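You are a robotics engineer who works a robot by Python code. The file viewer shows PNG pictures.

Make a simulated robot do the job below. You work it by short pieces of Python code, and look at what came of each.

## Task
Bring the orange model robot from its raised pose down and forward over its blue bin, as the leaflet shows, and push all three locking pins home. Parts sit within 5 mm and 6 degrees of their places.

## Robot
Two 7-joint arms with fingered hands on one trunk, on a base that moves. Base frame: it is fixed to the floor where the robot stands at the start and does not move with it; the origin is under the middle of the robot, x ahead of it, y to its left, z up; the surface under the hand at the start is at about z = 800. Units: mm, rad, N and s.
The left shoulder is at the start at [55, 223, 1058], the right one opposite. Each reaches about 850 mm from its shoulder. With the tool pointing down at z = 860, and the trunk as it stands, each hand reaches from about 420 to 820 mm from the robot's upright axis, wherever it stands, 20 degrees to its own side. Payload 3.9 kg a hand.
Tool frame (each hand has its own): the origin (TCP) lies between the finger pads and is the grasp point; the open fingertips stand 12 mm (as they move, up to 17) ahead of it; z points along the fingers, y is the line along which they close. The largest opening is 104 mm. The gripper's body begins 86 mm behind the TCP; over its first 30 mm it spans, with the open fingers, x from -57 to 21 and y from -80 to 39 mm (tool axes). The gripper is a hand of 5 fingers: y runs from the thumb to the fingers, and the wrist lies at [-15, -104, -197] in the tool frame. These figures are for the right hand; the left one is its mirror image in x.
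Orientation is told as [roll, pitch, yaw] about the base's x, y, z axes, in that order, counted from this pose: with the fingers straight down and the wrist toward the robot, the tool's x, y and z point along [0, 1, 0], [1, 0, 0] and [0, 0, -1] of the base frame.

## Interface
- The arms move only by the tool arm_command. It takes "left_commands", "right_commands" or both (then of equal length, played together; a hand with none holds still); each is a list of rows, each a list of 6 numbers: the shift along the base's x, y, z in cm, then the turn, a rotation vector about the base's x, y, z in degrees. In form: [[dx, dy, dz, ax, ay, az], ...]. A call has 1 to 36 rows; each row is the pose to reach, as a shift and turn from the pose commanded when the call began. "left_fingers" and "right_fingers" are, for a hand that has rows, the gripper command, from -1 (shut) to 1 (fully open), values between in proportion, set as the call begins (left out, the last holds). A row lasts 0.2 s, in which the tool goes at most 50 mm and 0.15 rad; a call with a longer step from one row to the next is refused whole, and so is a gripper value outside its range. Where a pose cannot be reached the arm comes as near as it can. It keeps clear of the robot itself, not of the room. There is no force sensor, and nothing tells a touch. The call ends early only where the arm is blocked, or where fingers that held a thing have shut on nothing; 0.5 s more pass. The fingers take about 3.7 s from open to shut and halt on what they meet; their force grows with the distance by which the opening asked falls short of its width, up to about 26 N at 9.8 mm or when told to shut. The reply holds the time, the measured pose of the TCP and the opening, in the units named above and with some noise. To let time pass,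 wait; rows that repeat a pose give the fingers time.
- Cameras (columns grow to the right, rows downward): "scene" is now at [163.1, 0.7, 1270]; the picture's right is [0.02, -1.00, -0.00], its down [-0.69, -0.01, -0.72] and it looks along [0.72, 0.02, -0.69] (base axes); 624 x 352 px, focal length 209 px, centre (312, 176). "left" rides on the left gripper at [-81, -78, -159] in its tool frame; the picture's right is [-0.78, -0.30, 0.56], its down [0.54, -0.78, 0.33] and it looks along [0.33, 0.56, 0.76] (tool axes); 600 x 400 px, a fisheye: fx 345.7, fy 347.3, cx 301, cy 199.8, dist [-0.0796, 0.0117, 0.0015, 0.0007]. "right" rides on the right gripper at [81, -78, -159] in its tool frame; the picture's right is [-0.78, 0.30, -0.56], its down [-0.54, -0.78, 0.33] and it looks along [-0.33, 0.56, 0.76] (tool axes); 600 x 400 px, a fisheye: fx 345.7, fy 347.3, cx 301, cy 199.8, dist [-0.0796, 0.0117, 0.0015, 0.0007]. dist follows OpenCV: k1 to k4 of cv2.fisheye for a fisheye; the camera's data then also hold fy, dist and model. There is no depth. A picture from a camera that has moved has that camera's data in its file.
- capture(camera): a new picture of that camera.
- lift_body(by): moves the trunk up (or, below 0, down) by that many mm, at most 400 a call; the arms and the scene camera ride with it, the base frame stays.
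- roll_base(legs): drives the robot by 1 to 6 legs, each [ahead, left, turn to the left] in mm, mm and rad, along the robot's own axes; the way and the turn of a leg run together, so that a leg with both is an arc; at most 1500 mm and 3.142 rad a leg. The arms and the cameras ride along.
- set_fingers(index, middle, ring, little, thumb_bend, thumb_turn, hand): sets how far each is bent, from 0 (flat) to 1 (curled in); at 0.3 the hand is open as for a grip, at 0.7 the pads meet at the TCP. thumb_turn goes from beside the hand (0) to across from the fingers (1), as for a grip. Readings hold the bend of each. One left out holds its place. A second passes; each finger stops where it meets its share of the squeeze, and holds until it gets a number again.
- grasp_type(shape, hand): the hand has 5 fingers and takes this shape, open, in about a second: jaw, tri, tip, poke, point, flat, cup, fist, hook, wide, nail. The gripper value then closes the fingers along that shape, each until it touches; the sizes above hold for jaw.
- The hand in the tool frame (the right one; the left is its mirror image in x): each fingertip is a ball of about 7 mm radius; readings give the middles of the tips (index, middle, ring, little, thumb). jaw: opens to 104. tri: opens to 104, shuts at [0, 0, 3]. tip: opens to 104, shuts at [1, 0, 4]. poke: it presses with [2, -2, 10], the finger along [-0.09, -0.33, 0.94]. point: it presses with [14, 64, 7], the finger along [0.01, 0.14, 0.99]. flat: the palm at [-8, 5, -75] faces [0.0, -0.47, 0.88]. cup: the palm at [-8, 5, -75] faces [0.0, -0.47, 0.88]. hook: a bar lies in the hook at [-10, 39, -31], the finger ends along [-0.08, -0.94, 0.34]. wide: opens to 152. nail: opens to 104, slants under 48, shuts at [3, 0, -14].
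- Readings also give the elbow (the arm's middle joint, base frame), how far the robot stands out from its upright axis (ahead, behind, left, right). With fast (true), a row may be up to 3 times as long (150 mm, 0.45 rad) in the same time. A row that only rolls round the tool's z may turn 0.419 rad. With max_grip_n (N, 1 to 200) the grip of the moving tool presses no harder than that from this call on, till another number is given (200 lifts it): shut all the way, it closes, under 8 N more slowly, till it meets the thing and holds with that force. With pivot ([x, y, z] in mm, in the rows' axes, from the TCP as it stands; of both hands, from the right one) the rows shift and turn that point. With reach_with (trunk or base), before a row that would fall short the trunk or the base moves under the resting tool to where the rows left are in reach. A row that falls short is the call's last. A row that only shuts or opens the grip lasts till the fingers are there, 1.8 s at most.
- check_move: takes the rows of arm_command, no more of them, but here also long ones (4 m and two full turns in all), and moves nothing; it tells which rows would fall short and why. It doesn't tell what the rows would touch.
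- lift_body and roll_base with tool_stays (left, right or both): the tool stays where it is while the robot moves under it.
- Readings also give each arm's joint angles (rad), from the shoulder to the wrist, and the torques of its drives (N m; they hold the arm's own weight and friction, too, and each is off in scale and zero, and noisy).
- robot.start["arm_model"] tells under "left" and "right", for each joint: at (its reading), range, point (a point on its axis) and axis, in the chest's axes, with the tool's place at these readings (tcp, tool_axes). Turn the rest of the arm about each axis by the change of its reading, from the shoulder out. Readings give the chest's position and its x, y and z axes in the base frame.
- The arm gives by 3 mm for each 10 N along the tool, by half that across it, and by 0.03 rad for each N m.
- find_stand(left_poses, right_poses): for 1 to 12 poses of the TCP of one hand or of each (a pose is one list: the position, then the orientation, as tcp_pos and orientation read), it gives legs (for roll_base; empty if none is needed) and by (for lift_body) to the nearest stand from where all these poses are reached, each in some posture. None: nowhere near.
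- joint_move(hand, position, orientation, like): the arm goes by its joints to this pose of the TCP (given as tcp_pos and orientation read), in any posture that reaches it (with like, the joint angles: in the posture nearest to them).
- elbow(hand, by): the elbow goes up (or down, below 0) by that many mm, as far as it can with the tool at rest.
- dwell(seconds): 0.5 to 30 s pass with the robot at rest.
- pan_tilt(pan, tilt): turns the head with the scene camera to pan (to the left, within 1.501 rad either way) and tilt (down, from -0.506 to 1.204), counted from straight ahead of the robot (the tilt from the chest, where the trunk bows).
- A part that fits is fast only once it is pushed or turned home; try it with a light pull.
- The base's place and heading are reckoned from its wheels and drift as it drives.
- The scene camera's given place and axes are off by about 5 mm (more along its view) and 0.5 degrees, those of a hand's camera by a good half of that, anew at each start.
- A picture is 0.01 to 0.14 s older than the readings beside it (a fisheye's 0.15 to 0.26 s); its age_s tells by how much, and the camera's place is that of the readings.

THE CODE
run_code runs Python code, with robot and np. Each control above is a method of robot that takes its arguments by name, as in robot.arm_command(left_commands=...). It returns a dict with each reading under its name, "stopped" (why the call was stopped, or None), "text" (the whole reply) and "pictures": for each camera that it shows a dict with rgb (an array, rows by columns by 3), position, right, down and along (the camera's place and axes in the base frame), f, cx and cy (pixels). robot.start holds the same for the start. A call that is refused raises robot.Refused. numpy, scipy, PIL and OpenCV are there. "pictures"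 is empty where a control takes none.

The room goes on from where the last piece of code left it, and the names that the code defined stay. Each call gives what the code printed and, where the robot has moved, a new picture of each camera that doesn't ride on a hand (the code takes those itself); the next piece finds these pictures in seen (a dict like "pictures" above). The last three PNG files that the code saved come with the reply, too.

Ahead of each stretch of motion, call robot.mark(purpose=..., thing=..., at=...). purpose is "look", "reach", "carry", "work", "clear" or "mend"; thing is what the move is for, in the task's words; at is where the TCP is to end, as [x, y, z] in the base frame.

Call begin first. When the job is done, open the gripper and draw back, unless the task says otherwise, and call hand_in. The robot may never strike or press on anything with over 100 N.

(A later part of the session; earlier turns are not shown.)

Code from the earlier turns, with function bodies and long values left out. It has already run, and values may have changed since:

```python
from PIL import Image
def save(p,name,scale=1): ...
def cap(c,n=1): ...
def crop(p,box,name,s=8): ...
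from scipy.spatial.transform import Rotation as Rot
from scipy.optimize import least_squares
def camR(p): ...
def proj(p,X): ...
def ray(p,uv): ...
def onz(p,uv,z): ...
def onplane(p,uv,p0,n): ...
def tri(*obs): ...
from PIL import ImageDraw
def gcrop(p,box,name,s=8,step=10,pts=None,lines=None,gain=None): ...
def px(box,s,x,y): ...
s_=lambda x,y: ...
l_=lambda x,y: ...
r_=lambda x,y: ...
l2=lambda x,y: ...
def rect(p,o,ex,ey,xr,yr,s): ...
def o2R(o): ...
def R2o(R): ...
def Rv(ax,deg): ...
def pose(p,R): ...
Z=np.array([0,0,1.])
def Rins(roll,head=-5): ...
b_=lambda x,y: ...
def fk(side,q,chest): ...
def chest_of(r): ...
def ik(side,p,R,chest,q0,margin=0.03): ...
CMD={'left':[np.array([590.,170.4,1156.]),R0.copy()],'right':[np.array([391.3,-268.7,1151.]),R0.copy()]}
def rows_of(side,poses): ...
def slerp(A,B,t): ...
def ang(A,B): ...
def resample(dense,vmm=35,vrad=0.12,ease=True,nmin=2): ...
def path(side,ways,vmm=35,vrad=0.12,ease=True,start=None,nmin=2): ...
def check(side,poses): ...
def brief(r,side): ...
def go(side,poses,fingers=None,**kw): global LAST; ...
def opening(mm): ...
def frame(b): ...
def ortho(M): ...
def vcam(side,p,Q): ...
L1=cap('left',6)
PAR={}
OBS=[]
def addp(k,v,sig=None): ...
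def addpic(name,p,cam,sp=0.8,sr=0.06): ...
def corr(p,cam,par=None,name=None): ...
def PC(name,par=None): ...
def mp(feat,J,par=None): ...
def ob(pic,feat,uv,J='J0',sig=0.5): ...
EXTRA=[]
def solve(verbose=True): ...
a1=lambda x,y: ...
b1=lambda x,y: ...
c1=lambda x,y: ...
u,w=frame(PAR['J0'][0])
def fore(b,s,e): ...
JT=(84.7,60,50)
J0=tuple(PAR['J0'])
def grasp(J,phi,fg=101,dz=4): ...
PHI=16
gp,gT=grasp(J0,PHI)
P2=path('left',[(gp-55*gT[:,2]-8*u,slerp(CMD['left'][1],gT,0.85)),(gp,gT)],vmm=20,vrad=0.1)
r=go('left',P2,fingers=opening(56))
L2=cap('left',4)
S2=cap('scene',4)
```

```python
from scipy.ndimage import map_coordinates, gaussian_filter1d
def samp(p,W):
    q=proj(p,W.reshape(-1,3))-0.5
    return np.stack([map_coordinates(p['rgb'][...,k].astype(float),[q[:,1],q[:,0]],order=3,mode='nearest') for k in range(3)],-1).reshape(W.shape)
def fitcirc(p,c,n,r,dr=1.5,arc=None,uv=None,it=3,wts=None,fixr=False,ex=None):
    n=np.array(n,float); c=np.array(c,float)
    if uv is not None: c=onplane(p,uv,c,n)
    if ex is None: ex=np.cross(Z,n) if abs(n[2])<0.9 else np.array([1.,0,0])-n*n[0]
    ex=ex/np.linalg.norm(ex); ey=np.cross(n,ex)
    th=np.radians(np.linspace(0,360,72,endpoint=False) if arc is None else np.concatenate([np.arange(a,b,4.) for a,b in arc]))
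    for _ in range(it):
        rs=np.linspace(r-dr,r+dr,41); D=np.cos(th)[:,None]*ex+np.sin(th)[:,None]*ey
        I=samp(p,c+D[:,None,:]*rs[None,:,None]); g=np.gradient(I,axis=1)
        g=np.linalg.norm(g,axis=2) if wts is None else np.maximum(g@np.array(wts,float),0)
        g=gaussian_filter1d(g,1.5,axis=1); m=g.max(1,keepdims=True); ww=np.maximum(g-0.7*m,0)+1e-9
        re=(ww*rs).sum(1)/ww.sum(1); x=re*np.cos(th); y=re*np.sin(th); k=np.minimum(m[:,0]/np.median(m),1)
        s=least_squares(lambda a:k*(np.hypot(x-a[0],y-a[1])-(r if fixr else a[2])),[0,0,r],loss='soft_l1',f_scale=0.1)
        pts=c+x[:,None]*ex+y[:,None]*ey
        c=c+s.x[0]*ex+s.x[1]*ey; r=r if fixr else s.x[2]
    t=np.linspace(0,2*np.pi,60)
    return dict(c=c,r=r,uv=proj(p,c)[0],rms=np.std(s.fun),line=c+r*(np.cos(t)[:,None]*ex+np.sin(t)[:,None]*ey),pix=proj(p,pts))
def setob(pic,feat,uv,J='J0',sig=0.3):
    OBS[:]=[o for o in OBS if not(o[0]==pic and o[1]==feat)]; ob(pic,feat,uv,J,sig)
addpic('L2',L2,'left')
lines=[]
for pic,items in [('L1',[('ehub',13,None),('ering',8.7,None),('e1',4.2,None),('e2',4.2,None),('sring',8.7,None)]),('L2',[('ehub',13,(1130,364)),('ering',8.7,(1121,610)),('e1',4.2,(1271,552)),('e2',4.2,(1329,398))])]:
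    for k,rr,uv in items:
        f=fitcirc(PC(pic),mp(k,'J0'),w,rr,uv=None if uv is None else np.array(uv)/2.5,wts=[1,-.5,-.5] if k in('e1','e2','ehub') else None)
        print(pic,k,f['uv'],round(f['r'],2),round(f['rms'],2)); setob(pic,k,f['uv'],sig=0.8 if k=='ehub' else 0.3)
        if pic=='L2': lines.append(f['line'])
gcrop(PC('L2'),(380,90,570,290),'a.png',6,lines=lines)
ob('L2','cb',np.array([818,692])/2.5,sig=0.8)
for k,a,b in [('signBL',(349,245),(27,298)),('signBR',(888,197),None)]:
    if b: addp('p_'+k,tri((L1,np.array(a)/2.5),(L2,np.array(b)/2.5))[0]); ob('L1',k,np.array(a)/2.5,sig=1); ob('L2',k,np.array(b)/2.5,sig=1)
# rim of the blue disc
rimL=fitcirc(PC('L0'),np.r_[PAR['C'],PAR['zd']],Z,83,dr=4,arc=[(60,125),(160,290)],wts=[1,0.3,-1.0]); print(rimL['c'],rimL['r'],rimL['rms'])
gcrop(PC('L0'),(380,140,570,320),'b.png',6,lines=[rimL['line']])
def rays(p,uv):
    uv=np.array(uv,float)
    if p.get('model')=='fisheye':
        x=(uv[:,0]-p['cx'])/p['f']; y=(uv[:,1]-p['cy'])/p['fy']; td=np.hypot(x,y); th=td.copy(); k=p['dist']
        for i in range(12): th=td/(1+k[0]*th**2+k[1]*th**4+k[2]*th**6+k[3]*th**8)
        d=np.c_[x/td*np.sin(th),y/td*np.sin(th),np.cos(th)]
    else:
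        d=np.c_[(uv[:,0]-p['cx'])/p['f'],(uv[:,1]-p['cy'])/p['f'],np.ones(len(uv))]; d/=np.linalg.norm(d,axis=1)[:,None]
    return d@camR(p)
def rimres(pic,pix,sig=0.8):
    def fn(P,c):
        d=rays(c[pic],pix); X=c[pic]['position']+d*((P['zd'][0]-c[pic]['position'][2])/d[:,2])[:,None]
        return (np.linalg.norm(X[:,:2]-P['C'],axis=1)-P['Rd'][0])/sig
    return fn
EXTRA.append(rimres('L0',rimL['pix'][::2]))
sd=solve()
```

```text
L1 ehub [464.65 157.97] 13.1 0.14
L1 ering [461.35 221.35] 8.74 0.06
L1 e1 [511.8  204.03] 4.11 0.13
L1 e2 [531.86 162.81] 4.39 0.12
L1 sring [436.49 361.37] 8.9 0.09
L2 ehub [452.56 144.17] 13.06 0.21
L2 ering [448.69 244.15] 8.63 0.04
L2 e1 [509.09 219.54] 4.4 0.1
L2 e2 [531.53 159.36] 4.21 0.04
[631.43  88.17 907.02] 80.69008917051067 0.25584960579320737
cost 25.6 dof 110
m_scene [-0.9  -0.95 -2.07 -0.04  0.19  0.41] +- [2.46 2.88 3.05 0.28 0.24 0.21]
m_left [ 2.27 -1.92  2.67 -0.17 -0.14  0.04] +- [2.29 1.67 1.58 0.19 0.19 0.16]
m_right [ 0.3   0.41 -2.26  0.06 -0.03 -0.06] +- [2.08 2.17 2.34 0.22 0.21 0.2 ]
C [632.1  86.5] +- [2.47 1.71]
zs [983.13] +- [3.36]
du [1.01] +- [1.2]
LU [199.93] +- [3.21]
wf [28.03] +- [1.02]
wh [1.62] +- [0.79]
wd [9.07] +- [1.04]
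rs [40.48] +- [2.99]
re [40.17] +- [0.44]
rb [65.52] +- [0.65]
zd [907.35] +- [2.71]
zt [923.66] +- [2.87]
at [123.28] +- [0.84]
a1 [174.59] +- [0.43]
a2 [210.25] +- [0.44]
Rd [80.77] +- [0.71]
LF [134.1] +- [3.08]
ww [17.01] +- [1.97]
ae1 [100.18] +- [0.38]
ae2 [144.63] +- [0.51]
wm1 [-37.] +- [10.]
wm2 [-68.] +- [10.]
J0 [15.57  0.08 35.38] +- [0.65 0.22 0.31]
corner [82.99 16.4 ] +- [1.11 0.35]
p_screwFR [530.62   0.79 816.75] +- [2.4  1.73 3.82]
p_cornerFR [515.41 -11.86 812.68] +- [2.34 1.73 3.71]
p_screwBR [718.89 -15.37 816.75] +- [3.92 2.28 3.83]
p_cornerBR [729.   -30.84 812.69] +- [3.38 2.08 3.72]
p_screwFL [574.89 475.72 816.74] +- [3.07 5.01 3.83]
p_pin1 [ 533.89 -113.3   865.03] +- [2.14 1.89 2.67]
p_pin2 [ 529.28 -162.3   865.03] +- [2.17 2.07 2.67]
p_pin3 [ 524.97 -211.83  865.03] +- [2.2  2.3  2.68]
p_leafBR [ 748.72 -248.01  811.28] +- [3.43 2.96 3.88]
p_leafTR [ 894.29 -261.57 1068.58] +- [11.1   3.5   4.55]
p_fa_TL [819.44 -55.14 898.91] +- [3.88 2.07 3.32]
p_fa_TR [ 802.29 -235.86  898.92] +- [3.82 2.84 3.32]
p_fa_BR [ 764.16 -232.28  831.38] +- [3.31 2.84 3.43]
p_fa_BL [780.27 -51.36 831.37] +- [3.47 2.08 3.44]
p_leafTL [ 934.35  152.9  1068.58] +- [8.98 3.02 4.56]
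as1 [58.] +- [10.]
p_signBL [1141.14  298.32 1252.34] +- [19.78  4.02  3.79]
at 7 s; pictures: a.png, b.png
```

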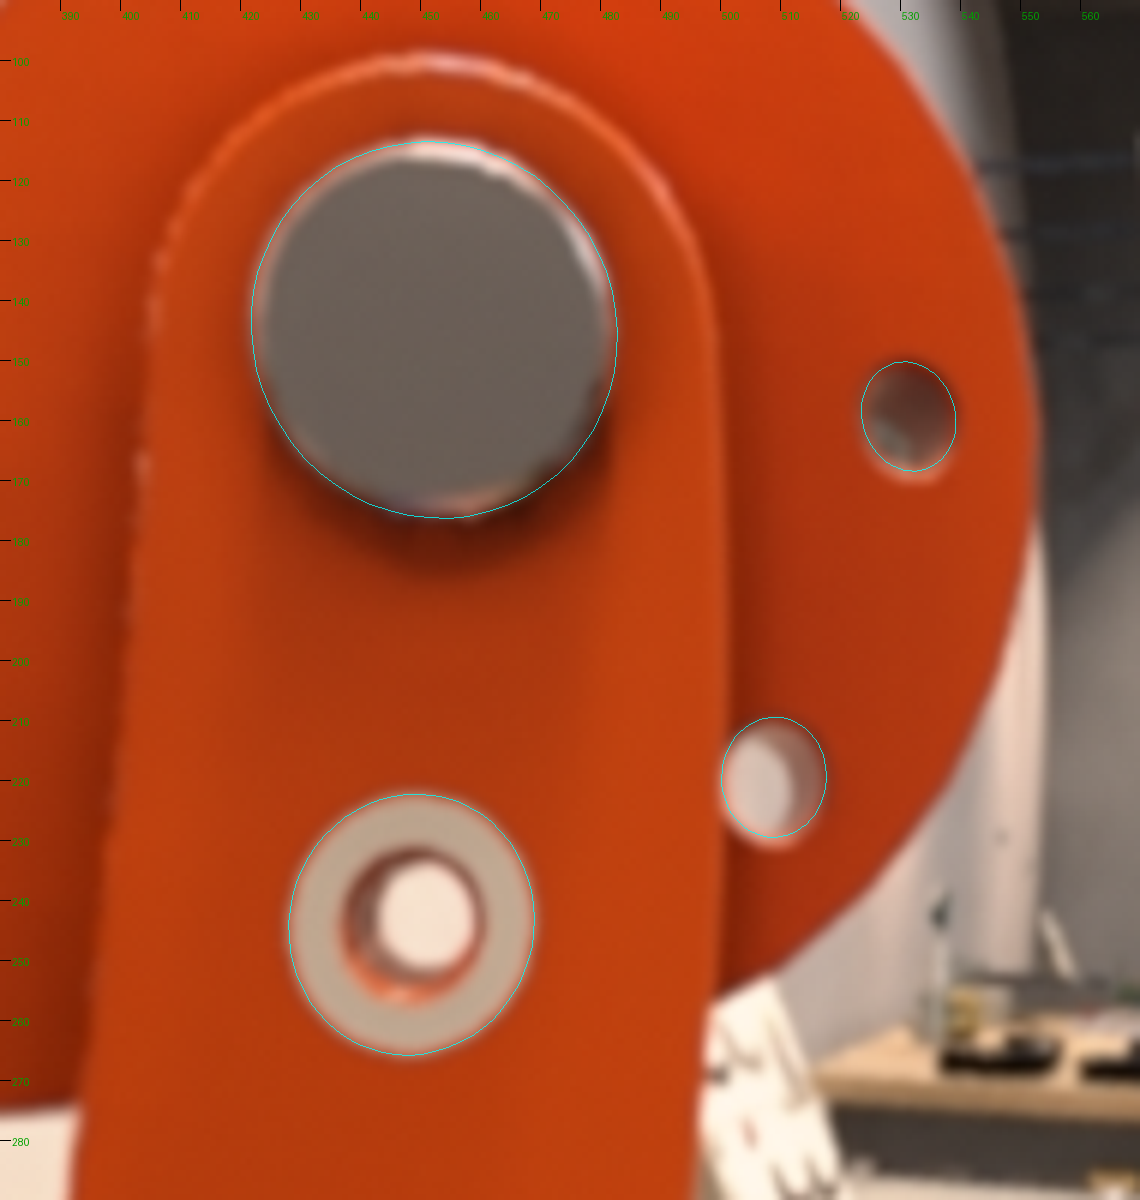

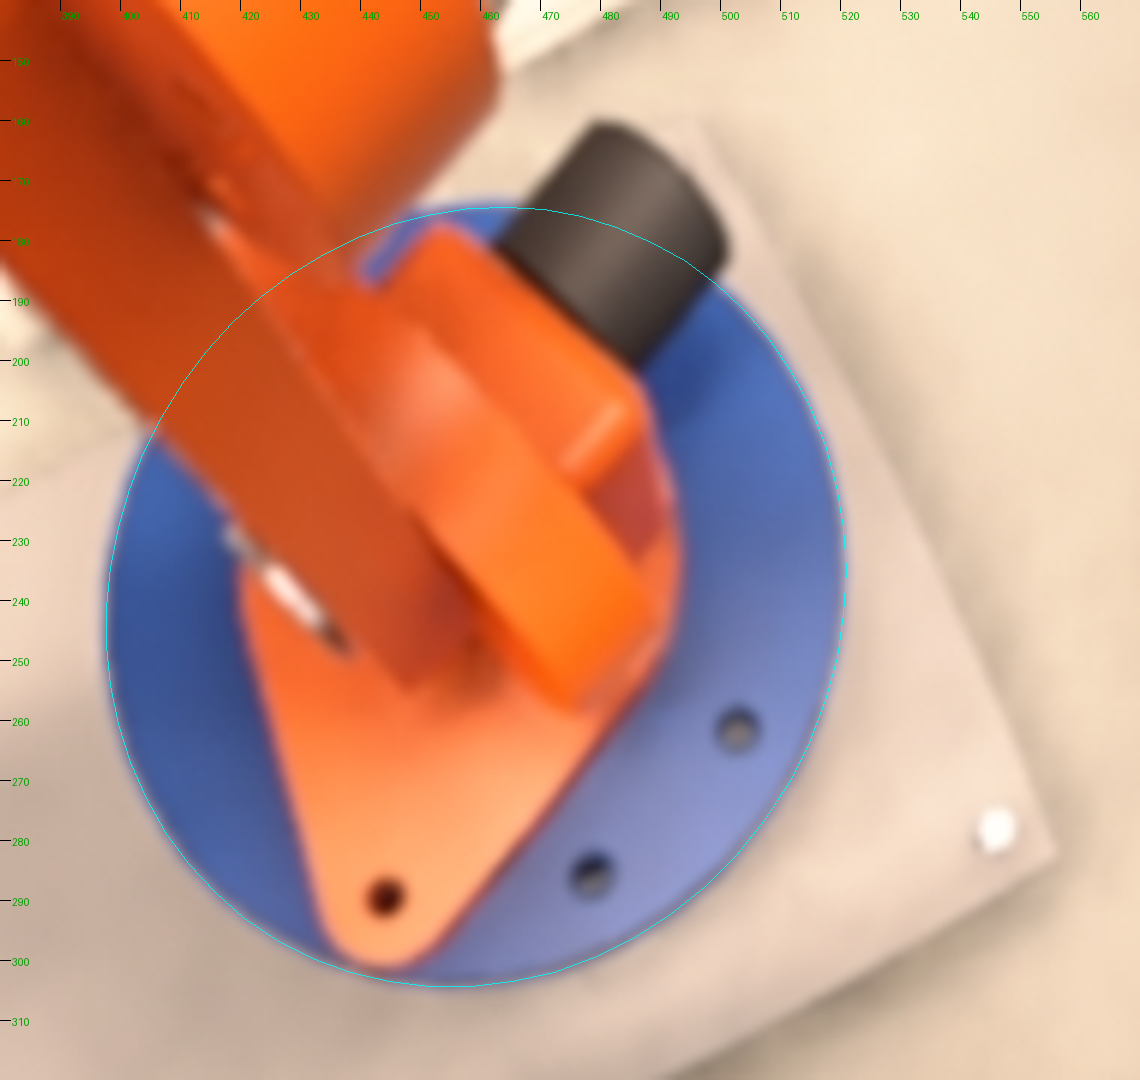

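```python
J0=tuple(PAR['J0']); E,Q=fore(*J0)
print('tcp in forearm frame',Q.T@(CMD['left'][0]-E))
robot.mark(purpose='reach',thing="orange model robot's forearm",at=[float(a) for a in CMD['left'][0]])
r=go('left',[tuple(CMD['left'])],fingers=-1)
L3=cap('left',4)
gcrop(corr(L3,'left'),(0,0,600,400),'a.png',2.5,50,pts=[mp(k,J0) for k in['ehub','ering','e1','e2','ct','cb']])
```

```text
tcp in forearm frame [101.59  -1.92   3.97]
t 9.2 stopped None | tcp [ 712.3  102.8 1121.6] err [-0.82 -2.17 -1.07] rot err deg [ 0.19 -0.38  0.06] w 16.8
  q [1.36, 0.183, -0.047, 0.829, 1.813, -1.112, -0.555] tau [19.92, 3.8, 4.28, 5.44, 0.92, 0.53, 0.43] elbow [360.5, 283.8, 961.5] chest [16.7, -0.9, 1063.4]
  tips [[-6.1, 13.1, 4.5], [11.0, 12.8, 3.1], [27.9, 16.9, 0.5], [43.3, 38.9, -12.4], [0.1, -15.0, 1.7]] bend [0.66, 0.66, 0.63, 0.47, 0.63, 1.0]
at 9 s; pictures: scene, a.png
```

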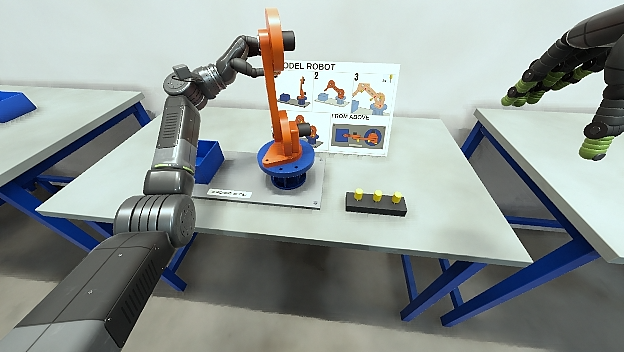

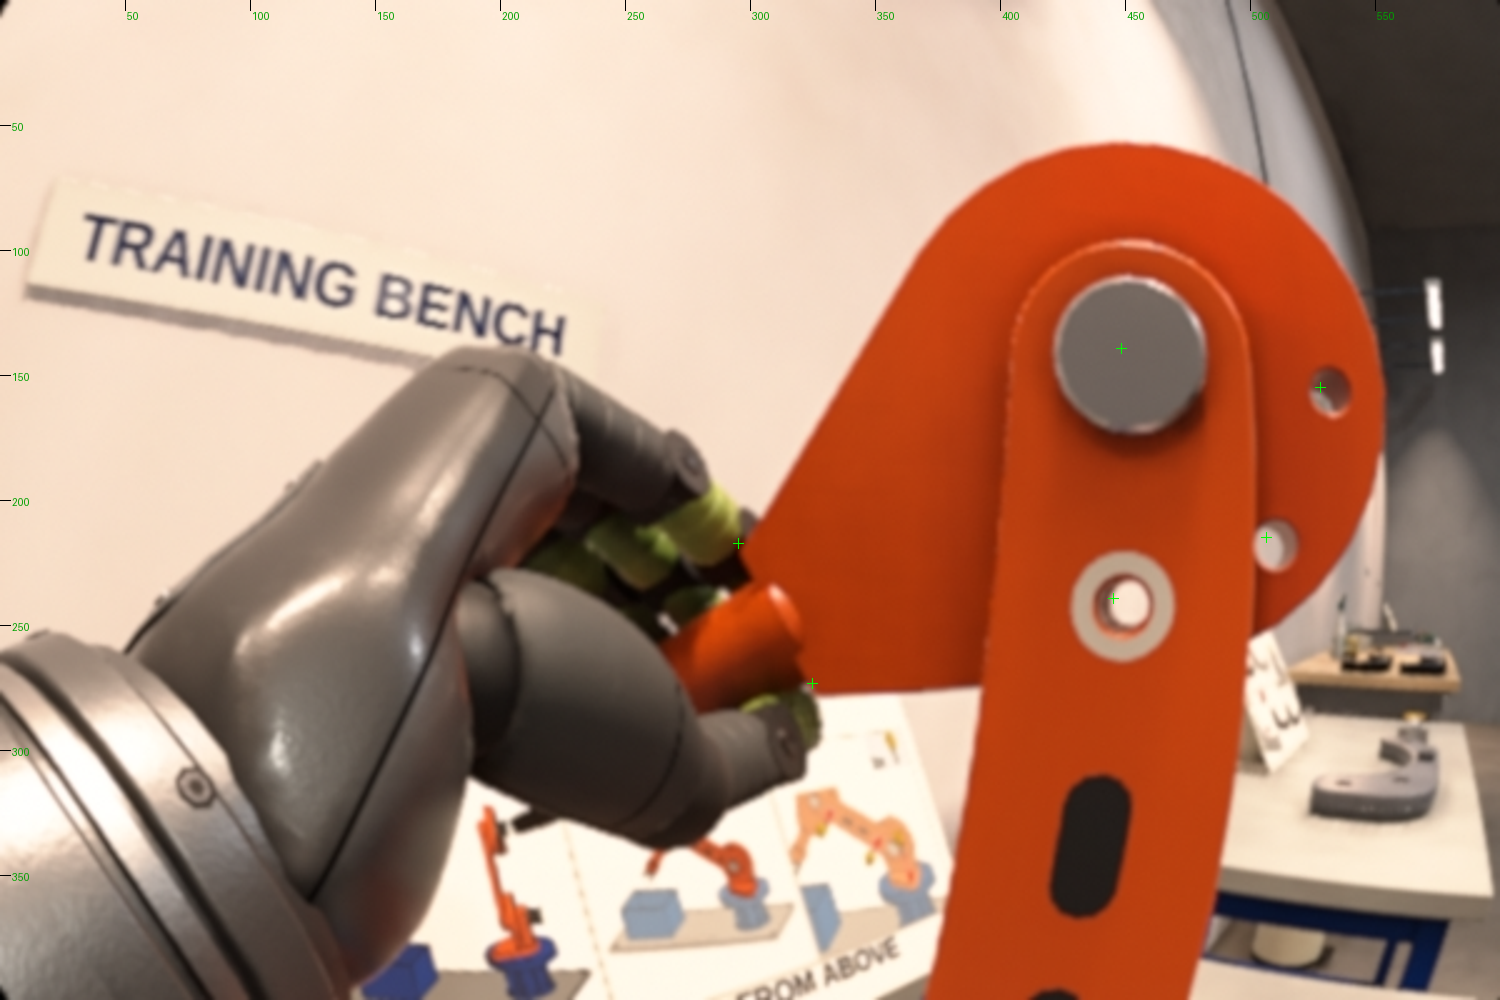

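```python
E,Q=fore(*J0); GREL=(Q.T@(CMD['left'][0]-E),Q.T@CMD['left'][1])
PARG={k:v.copy() for k,v in PAR.items()}
def hand_at(J):
    b,s,e=J; u,w=frame(b); E=mp('E',(b,s,e),PARG); e=np.radians(e)
    Q=np.array([np.cos(e)*u-np.sin(e)*Z,np.sin(e)*u+np.cos(e)*Z,-w]).T
    return E+Q@GREL[0],Q@GREL[1]
JC=np.array(J0)
def swing(J,vmm=12,vrad=0.06):
    return resample([hand_at(JC+(np.array(J)-JC)*t) for t in np.linspace(0,1,60)],vmm,vrad)
Ja=np.array([40,J0[1],J0[2]])
sw=swing(Ja); print(len(sw),check('left',sw).split('\n')[0], check('left',swing([85,J0[1],J0[2]])).split('\n')[0])
robot.mark(purpose='work',thing="orange model robot",at=[float(a) for a in hand_at([85,J0[1],J0[2]])[0]])
r=go('left',sw); JC=Ja
L4=cap('left',4); R4=cap('right',4)
gcrop(corr(L4,'left'),(0,0,600,400),'a.png',2.5,50,pts=[mp(k,JC) for k in['ehub','ering','e1','e2','ct','cb']])
gcrop(corr(R4,'right'),(0,0,160,110),'b.png',7,10,pts=[mp(k,JC) for k in['tab','h1','h2']])
```

```text
10 every row is in reach every row is in reach
t 11.5 stopped None | tcp [ 699.7  135.1 1121.5] err [ 1.47 -1.72 -1.17] rot err deg [0.27 0.02 0.21] w 17.0
  q [1.075, 0.316, -0.152, 1.45, 1.372, -0.634, -0.021] tau [19.18, 4.59, 6.65, 7.46, 0.58, 1.77, 0.53] elbow [314.5, 324.7, 885.7] chest [17.1, -0.5, 1063.7]
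  tips [[-5.6, 14.1, 4.6], [11.0, 12.8, 3.1], [27.2, 17.1, 0.3], [43.3, 37.8, -11.8], [0.1, -15.0, 1.7]] bend [0.66, 0.66, 0.63, 0.48, 0.62, 1.0]
at 12 s; pictures: scene, a.png, b.png
```

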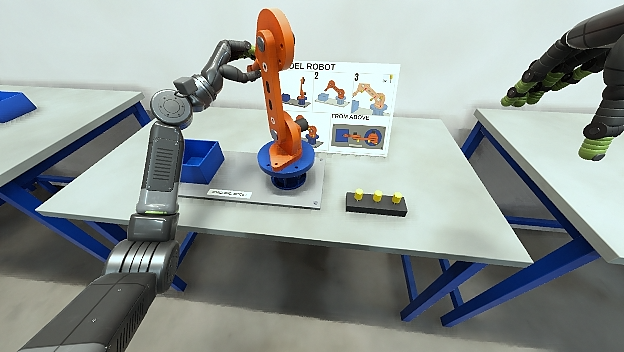

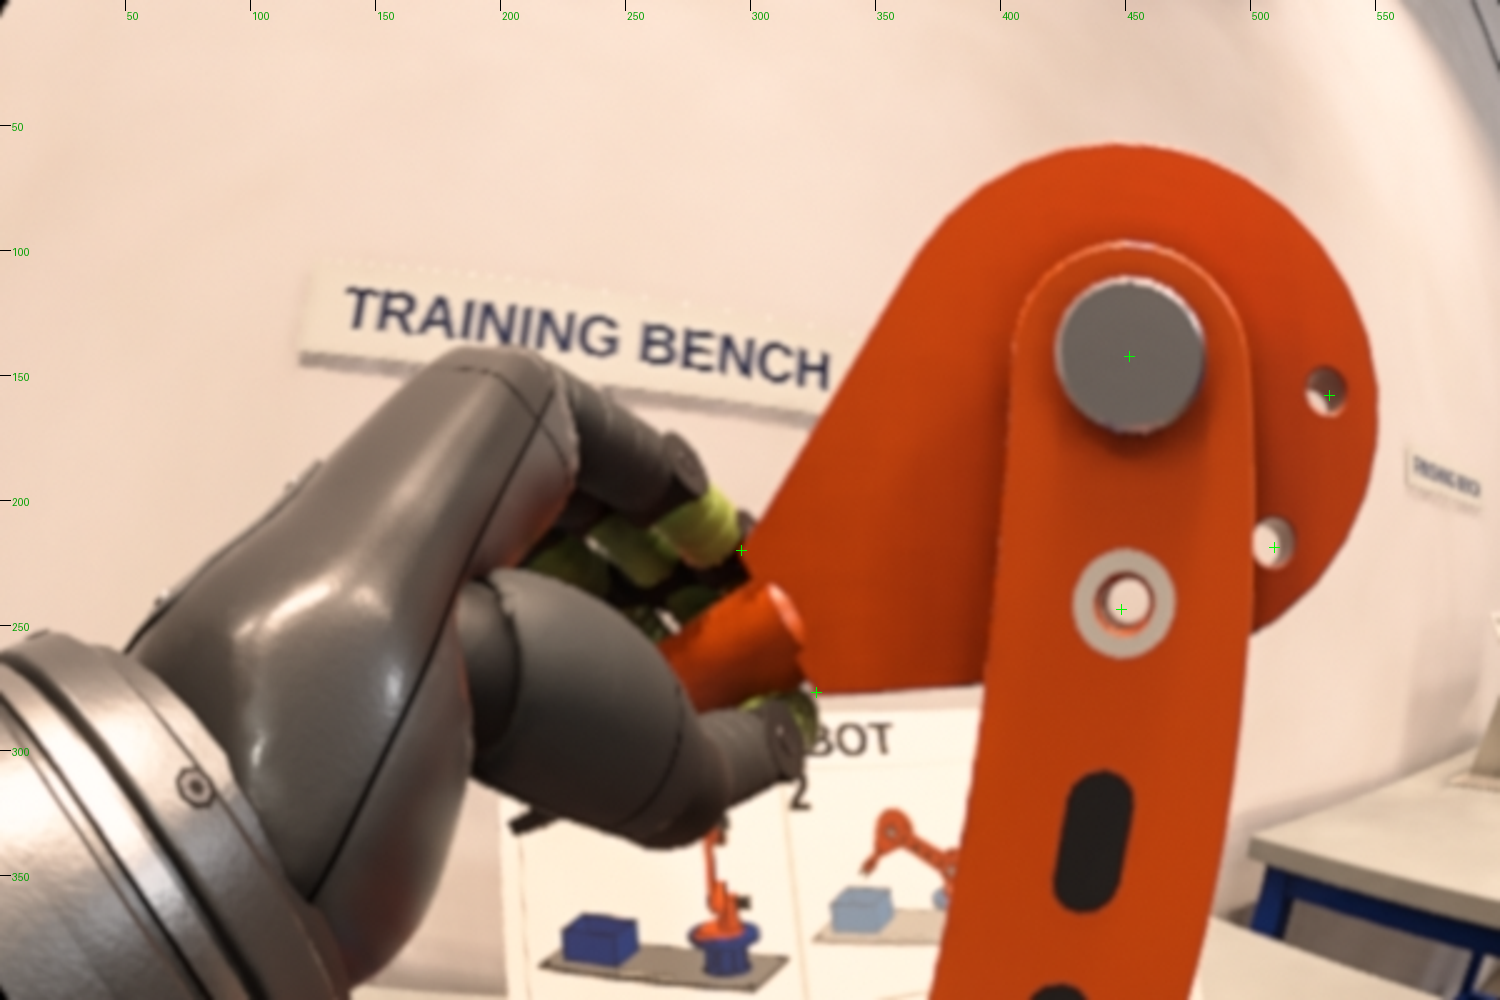

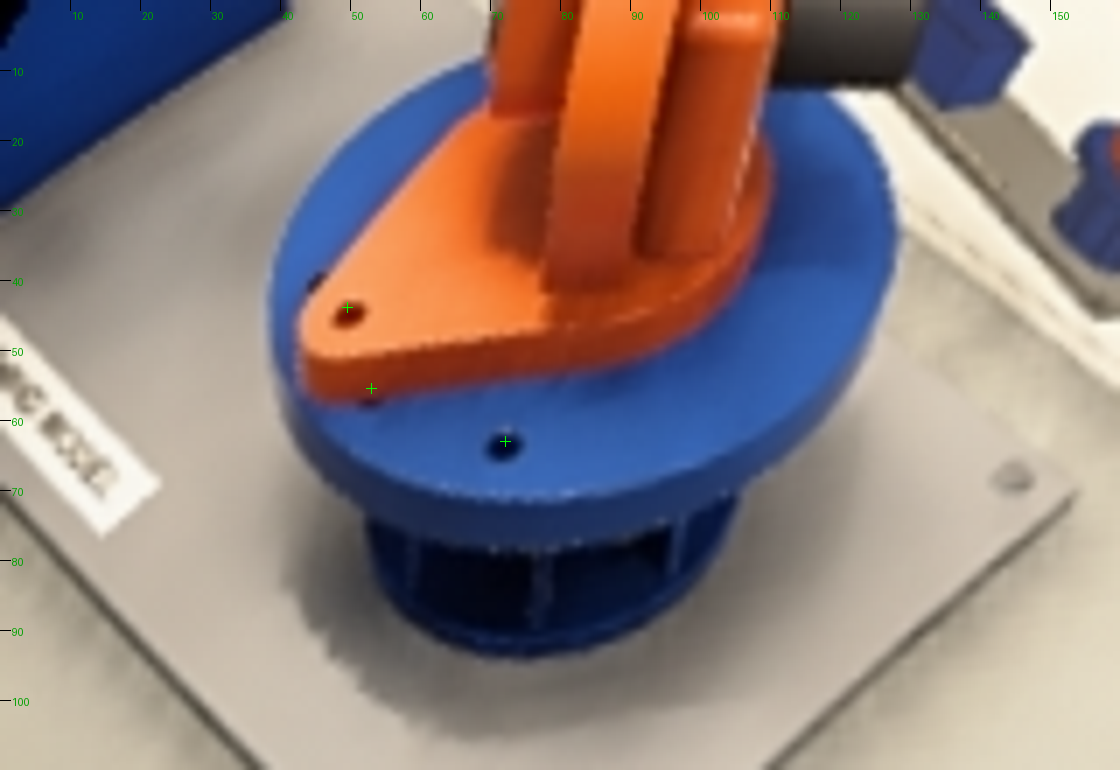

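```python
addpic('L4',L4,'left'); addpic('R4',R4,'right'); addp('J4',JC); S4=cap('scene',6); addpic('S4',S4,'scene')
Jb=np.array([78,J0[1],J0[2]])
robot.mark(purpose='work',thing="orange model robot",at=[float(a) for a in hand_at(Jb)[0]])
r=go('left',swing(Jb,14,0.075)); JC=Jb
L5=cap('left',4); R5=cap('right',4); S5=cap('scene',6)
gcrop(corr(L5,'left'),(0,0,600,400),'a.png',2.5,50,pts=[mp(k,JC) for k in['ehub','ering','e1','e2','ct','cb']])
gcrop(corr(R5,'right'),(0,0,160,110),'b.png',7,10,pts=[mp(k,JC) for k in['tab','h1','h2','shub']])
gcrop(corr(S5,'scene'),(220,0,350,200),'c.png',7,10,pts=[mp(k,JC) for k in['tab','h1','shub','sring','ering','ehub','s1']])
```

```text
t 14.2 stopped None | tcp [ 655.2  167.1 1120.7] err [ 1.96  0.23 -1.97] rot err deg [ 0.25  0.23 -0.05] w 16.2
  q [0.864, 0.133, -0.168, 1.974, -0.133, -0.817, 0.925] tau [16.18, 2.47, 3.04, 7.11, -0.3, 2.08, 0.54] elbow [281.3, 261.9, 821.7] chest [17.0, -0.4, 1063.6]
  tips [[-5.6, 14.1, 4.6], [11.0, 12.8, 3.1], [26.9, 16.0, -1.6], [43.0, 36.3, -11.6], [0.1, -15.0, 1.7]] bend [0.66, 0.66, 0.64, 0.49, 0.63, 1.0]
at 14 s; pictures: scene, a.png, b.png, c.png
```

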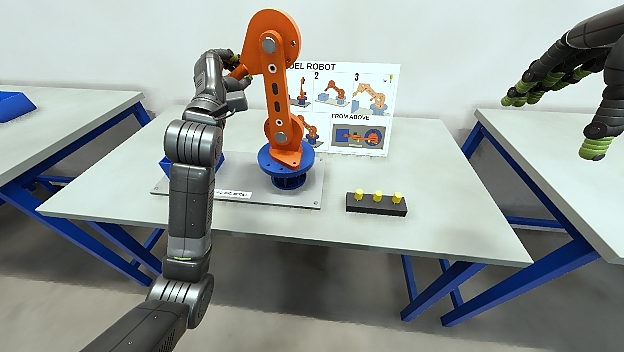

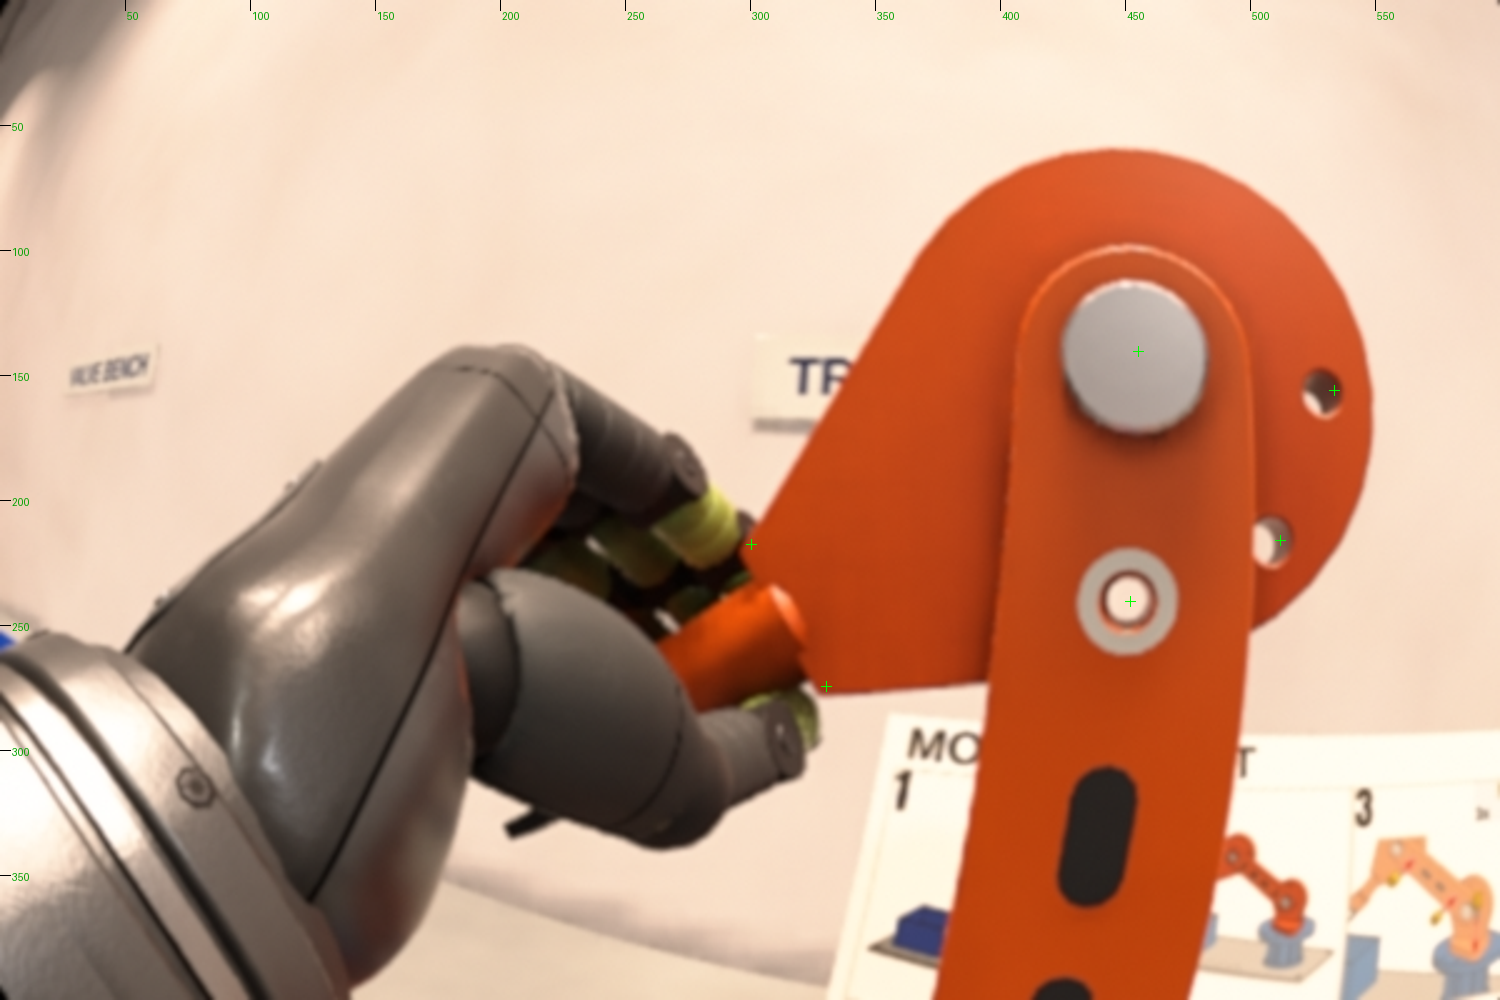

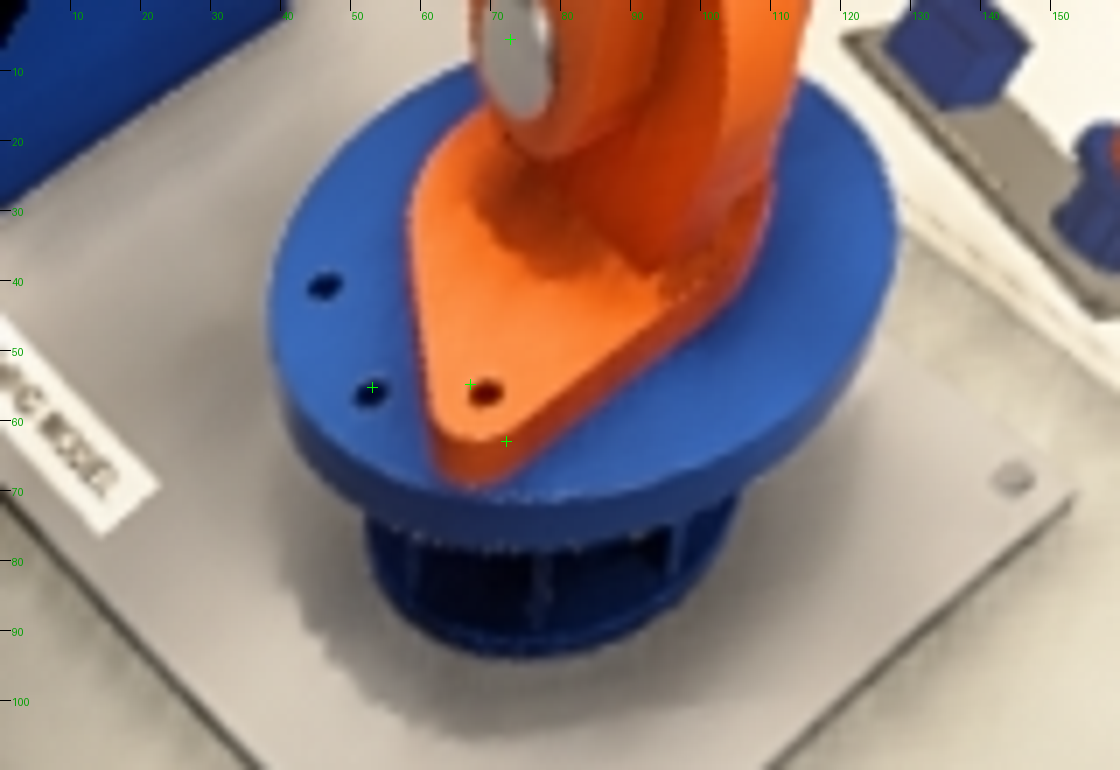

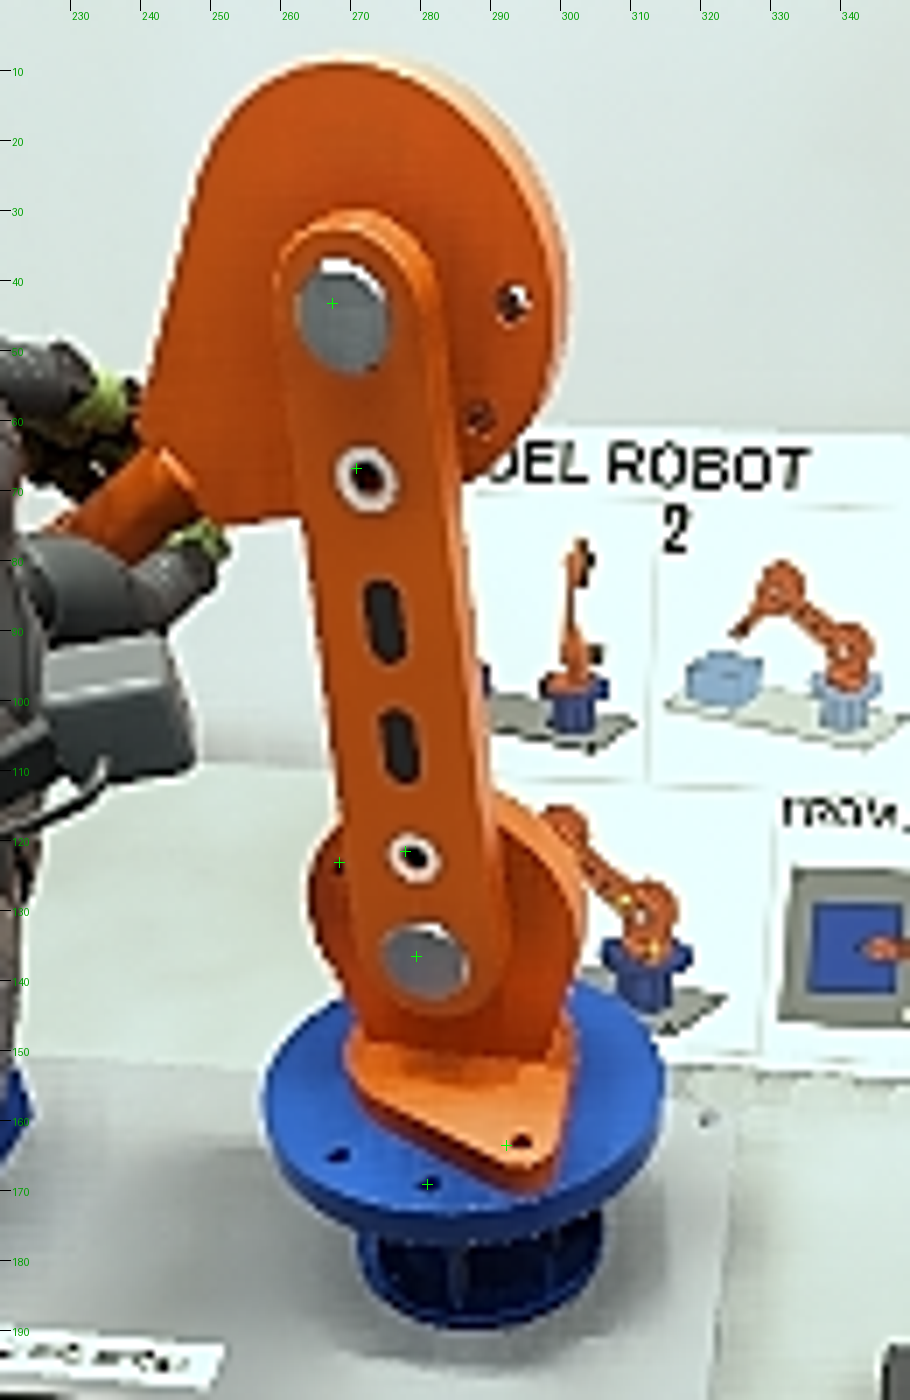

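```python
_mp=mp
def mp(feat,J,par=None):
    P=par or PAR
    if feat=='h0': a=np.radians(P['a0'][0]); return np.r_[P['C'],0]+[P['rb'][0]*np.cos(a),P['rb'][0]*np.sin(a),P['zd'][0]]
    return _mp(feat,J,par)
addp('a0',139.5)
addpic('L5',L5,'left'); addpic('R5',R5,'right'); addpic('S5',S5,'scene'); addp('J5',JC+[3,0,0])
RAD={'ehub':13,'shub':13,'ering':8.7,'sring':8.7,'e0':4.3,'e1':4.3,'e2':4.3,'s0':4.3,'s1':4.3,'tab':4,'h0':4.3,'h1':4.3,'h2':4.3}
WT={'e0':[1,-.5,-.5],'e1':[1,-.5,-.5],'e2':[1,-.5,-.5],'s0':[1,-.3,-.3],'s1':[1,-.3,-.3],'ehub':[1,-.5,-.5],'shub':[1,-.5,-.5],'ering':[0,0,-1],'sring':[0,0,-1],'tab':[1,0,0],'h0':[-.5,0,1],'h1':[-.5,0,1],'h2':[-.5,0,1]}
def measure(pic,J,items,sig=0.3):
    tiles=[]
    for k,uv in items:
        n=Z if k[0] in 'th' else frame(PAR[J][0])[1]
        c=PC(pic); mmpx=np.linalg.norm(c['position']-mp(k,J))/c['f']
        f=fitcirc(c,mp(k,J),n,RAD[k],dr=max(1.6,1.2*mmpx),uv=uv,wts=WT[k],it=5)
        print(pic,k,f['uv'],'r',round(f['r'],2),'rms',round(f['rms'],2)); setob(pic,k,f['uv'],J,sig=sig*(2.5 if 'hub' in k else 1))
        h=int(RAD[k]/mmpx*1.5+4); x,y=f['uv'].astype(int)
        gcrop(c,(x-h,y-h,x+h,y+h),'/tmp/t.png',200/(2*h),0,lines=[f['line']]); im=Image.open('/tmp/t.png').resize((200,200)); ImageDraw.Draw(im).text((2,2),pic+' '+k,fill=(0,255,0)); tiles.append(im)
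    return tiles
def sheet(tiles,name,w=7):
    im=Image.new('RGB',(200*min(w,len(tiles)),200*((len(tiles)+w-1)//w)))
    for i,t in enumerate(tiles): im.paste(t,(200*(i%w),200*(i//w)))
    im.save(name)
A=np.array
T=measure('L4','J4',[('ehub',A([1130,356])/2.5),('ering',A([1124,604])/2.5),('e1',A([1273,542])/2.5),('e2',A([1326,390])/2.5)])
T+=measure('L5','J5',[('ehub',A([1134,357])/2.5),('ering',A([1127,602])/2.5),('e1',A([1272,541])/2.5),('e2',A([1322,392])/2.5)])
T+=measure('R4','J4',[('tab',A([349,314])/7),('h2',A([503,445])/7)])
T+=measure('R5','J5',[('tab',A([485,393])/7),('h1',A([370,392])/7),('h0',A([324,286])/7)])
T+=measure('S5','J5',[('tab',s_(521,1141)),('h1',s_(428,1184)),('h0',s_(338,1155)),('shub',s_(425,963)),('sring',s_(414,858)),('ering',s_(366,479)),('ehub',s_(342,320)),('e1',s_(479,416)),('e2',s_(513,302))],0.35)
T+=measure('R0','J0',[('tab',None),('h1',None),('h2',None)]); T+=measure('L0','J0',[('tab',None),('h1',None),('h2',None)])
sheet(T,'a.png')
ob('L5','leafTL',A([888,712])/2.5,sig=0.8); ob('L5','signBL',A([752,431])/2.5,sig=1); ob('L4','signBL',A([298,365])/2.5,sig=1)
ob('L5','cb',A([819,694])/2.5,'J5',0.8); ob('R5','screwBR',A([1013,478])/7,sig=.5); ob('R4','screwBR',A([1013,478])/7,sig=.5)
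EXTRA.append(lambda P,c:np.array([(P['a2'][0]-2*P['a1'][0]+P['a0'][0])/0.2,(P['J0'][0]+P['at'][0]-P['a0'][0])/0.3,P['du'][0]/0.3,(P['rs'][0]-P['re'][0])/0.5]))
import time; t0=time.time(); sd=solve(); print(time.time()-t0)
```

```text
L4 ehub [452.7  140.99] r 13.08 rms 0.14
L4 ering [449.75 241.5 ] r 8.59 rms 0.04
L4 e1 [509.58 216.12] r 4.43 rms 0.14
L4 e2 [530.44 155.95] r 4.35 rms 0.08
L5 ehub [454.26 142.13] r 12.93 rms 0.11
L5 ering [451.2  240.77] r 8.53 rms 0.04
L5 e1 [508.86 215.81] r 4.27 rms 0.17
L5 e2 [529.01 157.05] r 4.24 rms 0.09
R4 tab [49.96 45.01] r 3.79 rms 0.17
R4 h2 [72.09 63.9 ] r 3.79 rms 0.17
R5 tab [69.42 56.27] r 3.82 rms 0.22
R5 h1 [53.07 56.3 ] r 3.76 rms 0.17
R5 h0 [46.38 40.95] r 4.08 rms 0.23
S5 tab [294.5  163.31] r 3.76 rms 0.36
S5 h1 [281.32 169.27] r 3.46 rms 0.28
S5 h0 [268.39 165.19] r 3.6 rms 0.41
S5 shub [280.82 137.34] r 15.69 rms 0.45
S5 sring [279.16 122.68] r 8.38 rms 0.24
S5 ering [272.38  68.62] r 8.41 rms 0.18
S5 ehub [269.16  45.37] r 12.95 rms 0.34
S5 e1 [288.62  59.65] r 3.86 rms 0.32
S5 e2 [293.3   43.34] r 3.95 rms 0.33
R0 tab [46.71 33.59] r 3.8 rms 0.2
R0 h1 [53.06 56.27] r 3.74 rms 0.19
R0 h2 [71.98 63.98] r 3.8 rms 0.1
L0 tab [444.37 289.62] r 3.27 rms 0.05
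L0 h1 [478.83 286.28] r 4.07 rms 0.12
L0 h2 [503.05 261.86] r 4.24 rms 0.14
cost 48.3 dof 163
m_scene [-1.96 -2.23 -4.76  0.03  0.24  0.56] +- [2.2  2.61 2.75 0.25 0.22 0.18]
m_left [ 1.98 -0.86  1.31 -0.18  0.02  0.19] +- [1.42 1.14 1.26 0.15 0.15 0.13]
m_right [ 0.64 -0.04 -4.16 -0.04 -0.03 -0.03] +- [1.97 2.07 2.2  0.21 0.19 0.17]
C [632.13  87.99] +- [1.09 1.09]
zs [983.29] +- [1.7]
du [0.09] +- [0.28]
LU [199.06] +- [1.59]
wf [28.24] +- [0.85]
wh [1.35] +- [0.71]
wd [8.98] +- [0.9]
rs [40.06] +- [0.58]
re [40.09] +- [0.35]
rb [66.03] +- [0.5]
zd [908.01] +- [2.08]
zt [924.8] +- [2.]
at [123.86] +- [0.53]
a1 [174.75] +- [0.25]
a2 [210.15] +- [0.33]
Rd [80.92] +- [0.56]
LF [134.55] +- [2.86]
ww [17.03] +- [1.97]
ae1 [100.26] +- [0.32]
ae2 [144.67] +- [0.41]
wm1 [-37.] +- [10.]
wm2 [-68.] +- [10.]
J0 [15.51  0.24 35.43] +- [0.5  0.18 0.26]
corner [83.2 16.5] +- [0.89 0.33]
p_screwFR [530.81   2.02 816.53] +- [1.55 1.39 3.27]
p_cornerFR [515.53 -10.69 812.63] +- [1.55 1.41 3.28]
p_screwBR [719.03 -14.03 816.53] +- [2.44 1.67 3.28]
p_cornerBR [729.9  -29.24 812.65] +- [2.14 1.73 3.29]
p_screwFL [573.84 478.42 816.52] +- [2.05 3.76 3.28]
p_pin1 [ 534.1  -112.35  865.16] +- [1.47 1.69 2.45]
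p_pin2 [ 529.61 -161.53  865.16] +- [1.51 1.9  2.45]
p_pin3 [ 525.4  -211.25  865.16] +- [1.57 2.15 2.46]
p_leafBR [ 750.23 -247.19  810.98] +- [2.44 2.82 3.68]
p_leafTR [ 899.34 -261.09 1068.34] +- [6.62 2.79 2.28]
p_fa_TL [820.51 -53.48 899.24] +- [2.74 1.73 3.01]
p_fa_TR [ 803.7  -234.8   899.24] +- [2.79 2.66 3.01]
p_fa_BR [ 765.5  -231.32  831.24] +- [2.22 2.66 3.18]
p_fa_BL [781.48 -49.75 831.23] +- [2.32 1.74 3.19]
p_leafTL [ 937.33  156.23 1068.34] +- [5.85 1.89 2.27]
as1 [58.] +- [10.]
p_signBL [1138.51  302.67 1250.26] +- [11.5   2.98  2.6 ]
J4 [41.78  0.24 36.14] +- [0.63 0.27 0.4 ]
a0 [139.35] +- [0.37]
J5 [81.3   0.35 36.38] +- [0.59 0.23 0.33]
  big L4 signBL [2.63 0.15]
3.094311475753784
at 14 s; pictures: t.png, a.png
```

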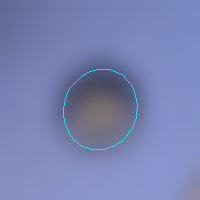

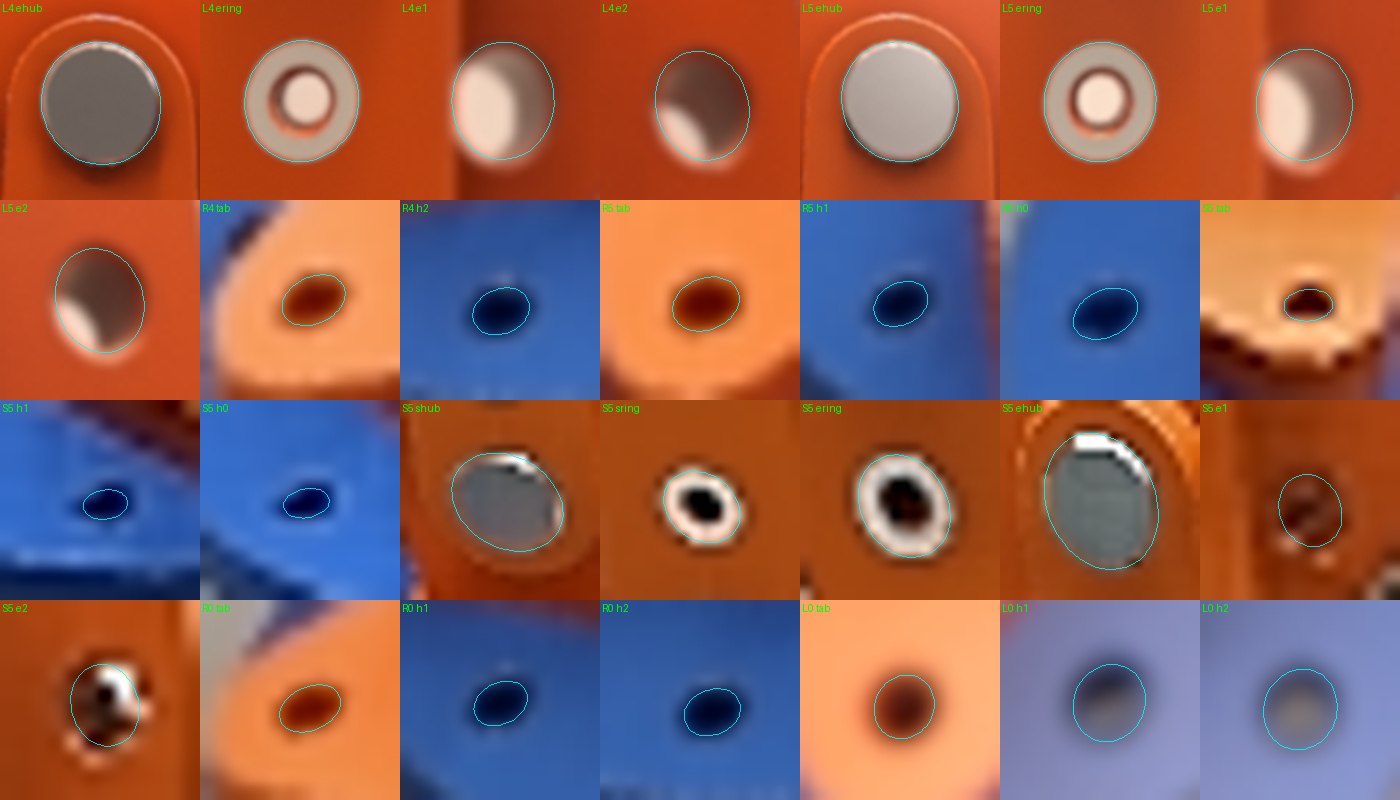

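```python
import io
def gim(p,box,s=8,step=0,**kw):
    b=io.BytesIO(); b.name='x.png'; gcrop(p,box,b,s,step,**kw); b.seek(0); return Image.open(b).convert('RGB')
def measure(pic,J,items,sig=0.3):
    tiles=[]
    for k,uv in items:
        n=Z if k[0] in 'th' else frame(PAR[J][0])[1]
        c=PC(pic); mmpx=np.linalg.norm(c['position']-mp(k,J))/c['f']
        f=fitcirc(c,mp(k,J),n,RAD[k],dr=max(1.6,1.2*mmpx),uv=uv,wts=WT[k],it=5)
        print(pic,k,f['uv'],'r',round(f['r'],2),'rms',round(f['rms'],2)); setob(pic,k,f['uv'],J,sig=sig*(2.5 if 'hub' in k else 1))
        h=int(RAD[k]/mmpx*1.5+4); x,y=f['uv'].astype(int)
        im=gim(c,(x-h,y-h,x+h,y+h),200/(2*h),0,lines=[f['line']]).resize((200,200)); ImageDraw.Draw(im).text((2,2),pic+' '+k,fill=(0,255,0)); tiles.append(im)
    return tiles
RAD['shub']=15.7
def circ(c,n,r):
    n=np.array(n,float); ex=np.cross(Z,n) if abs(n[2])<0.9 else np.array([1.,0,0])-n*n[0]; ex/=np.linalg.norm(ex); ey=np.cross(n,ex); t=np.linspace(0,2*np.pi,48)
    return c+r*(np.cos(t)[:,None]*ex+np.sin(t)[:,None]*ey)
out=Image.new('RGB',(1400,700))
for i,(pic,J) in enumerate([('L1','J0'),('S5','J5')]):
    u,w=frame(PAR[J][0]); o=mp('S',J)+w*PAR['wd']
    im=Image.fromarray(rect(PC(pic),o,-u,Z,(-60,10),(-10,60),10)); d=ImageDraw.Draw(im)
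    for a in [45,50,55,60,65]:
        x,y=600-400*np.sin(np.radians(a)),600-400*np.cos(np.radians(a)); d.ellipse([x-2,y-2,x+2,y+2],fill=(0,255,0)); d.text((x-70,y-5),str(a),fill=(0,255,0))
        if a==60: d.ellipse([x-40,y-40,x+40,y+40],outline=(0,255,255))
    out.paste(im,(700*i,0))
out.save('a.png')
E,Q=fore(*PAR['J5']); print(GREL[0],Q.T@(CMD['left'][0]-E),np.degrees(Rot.from_matrix(Q.T@CMD['left'][1]).as_rotvec()))
```

```text
[101.59  -1.92   3.97] [99.71 -0.66  8.93] [18.38 -3.12  1.62]
at 14 s; pictures: a.png
```

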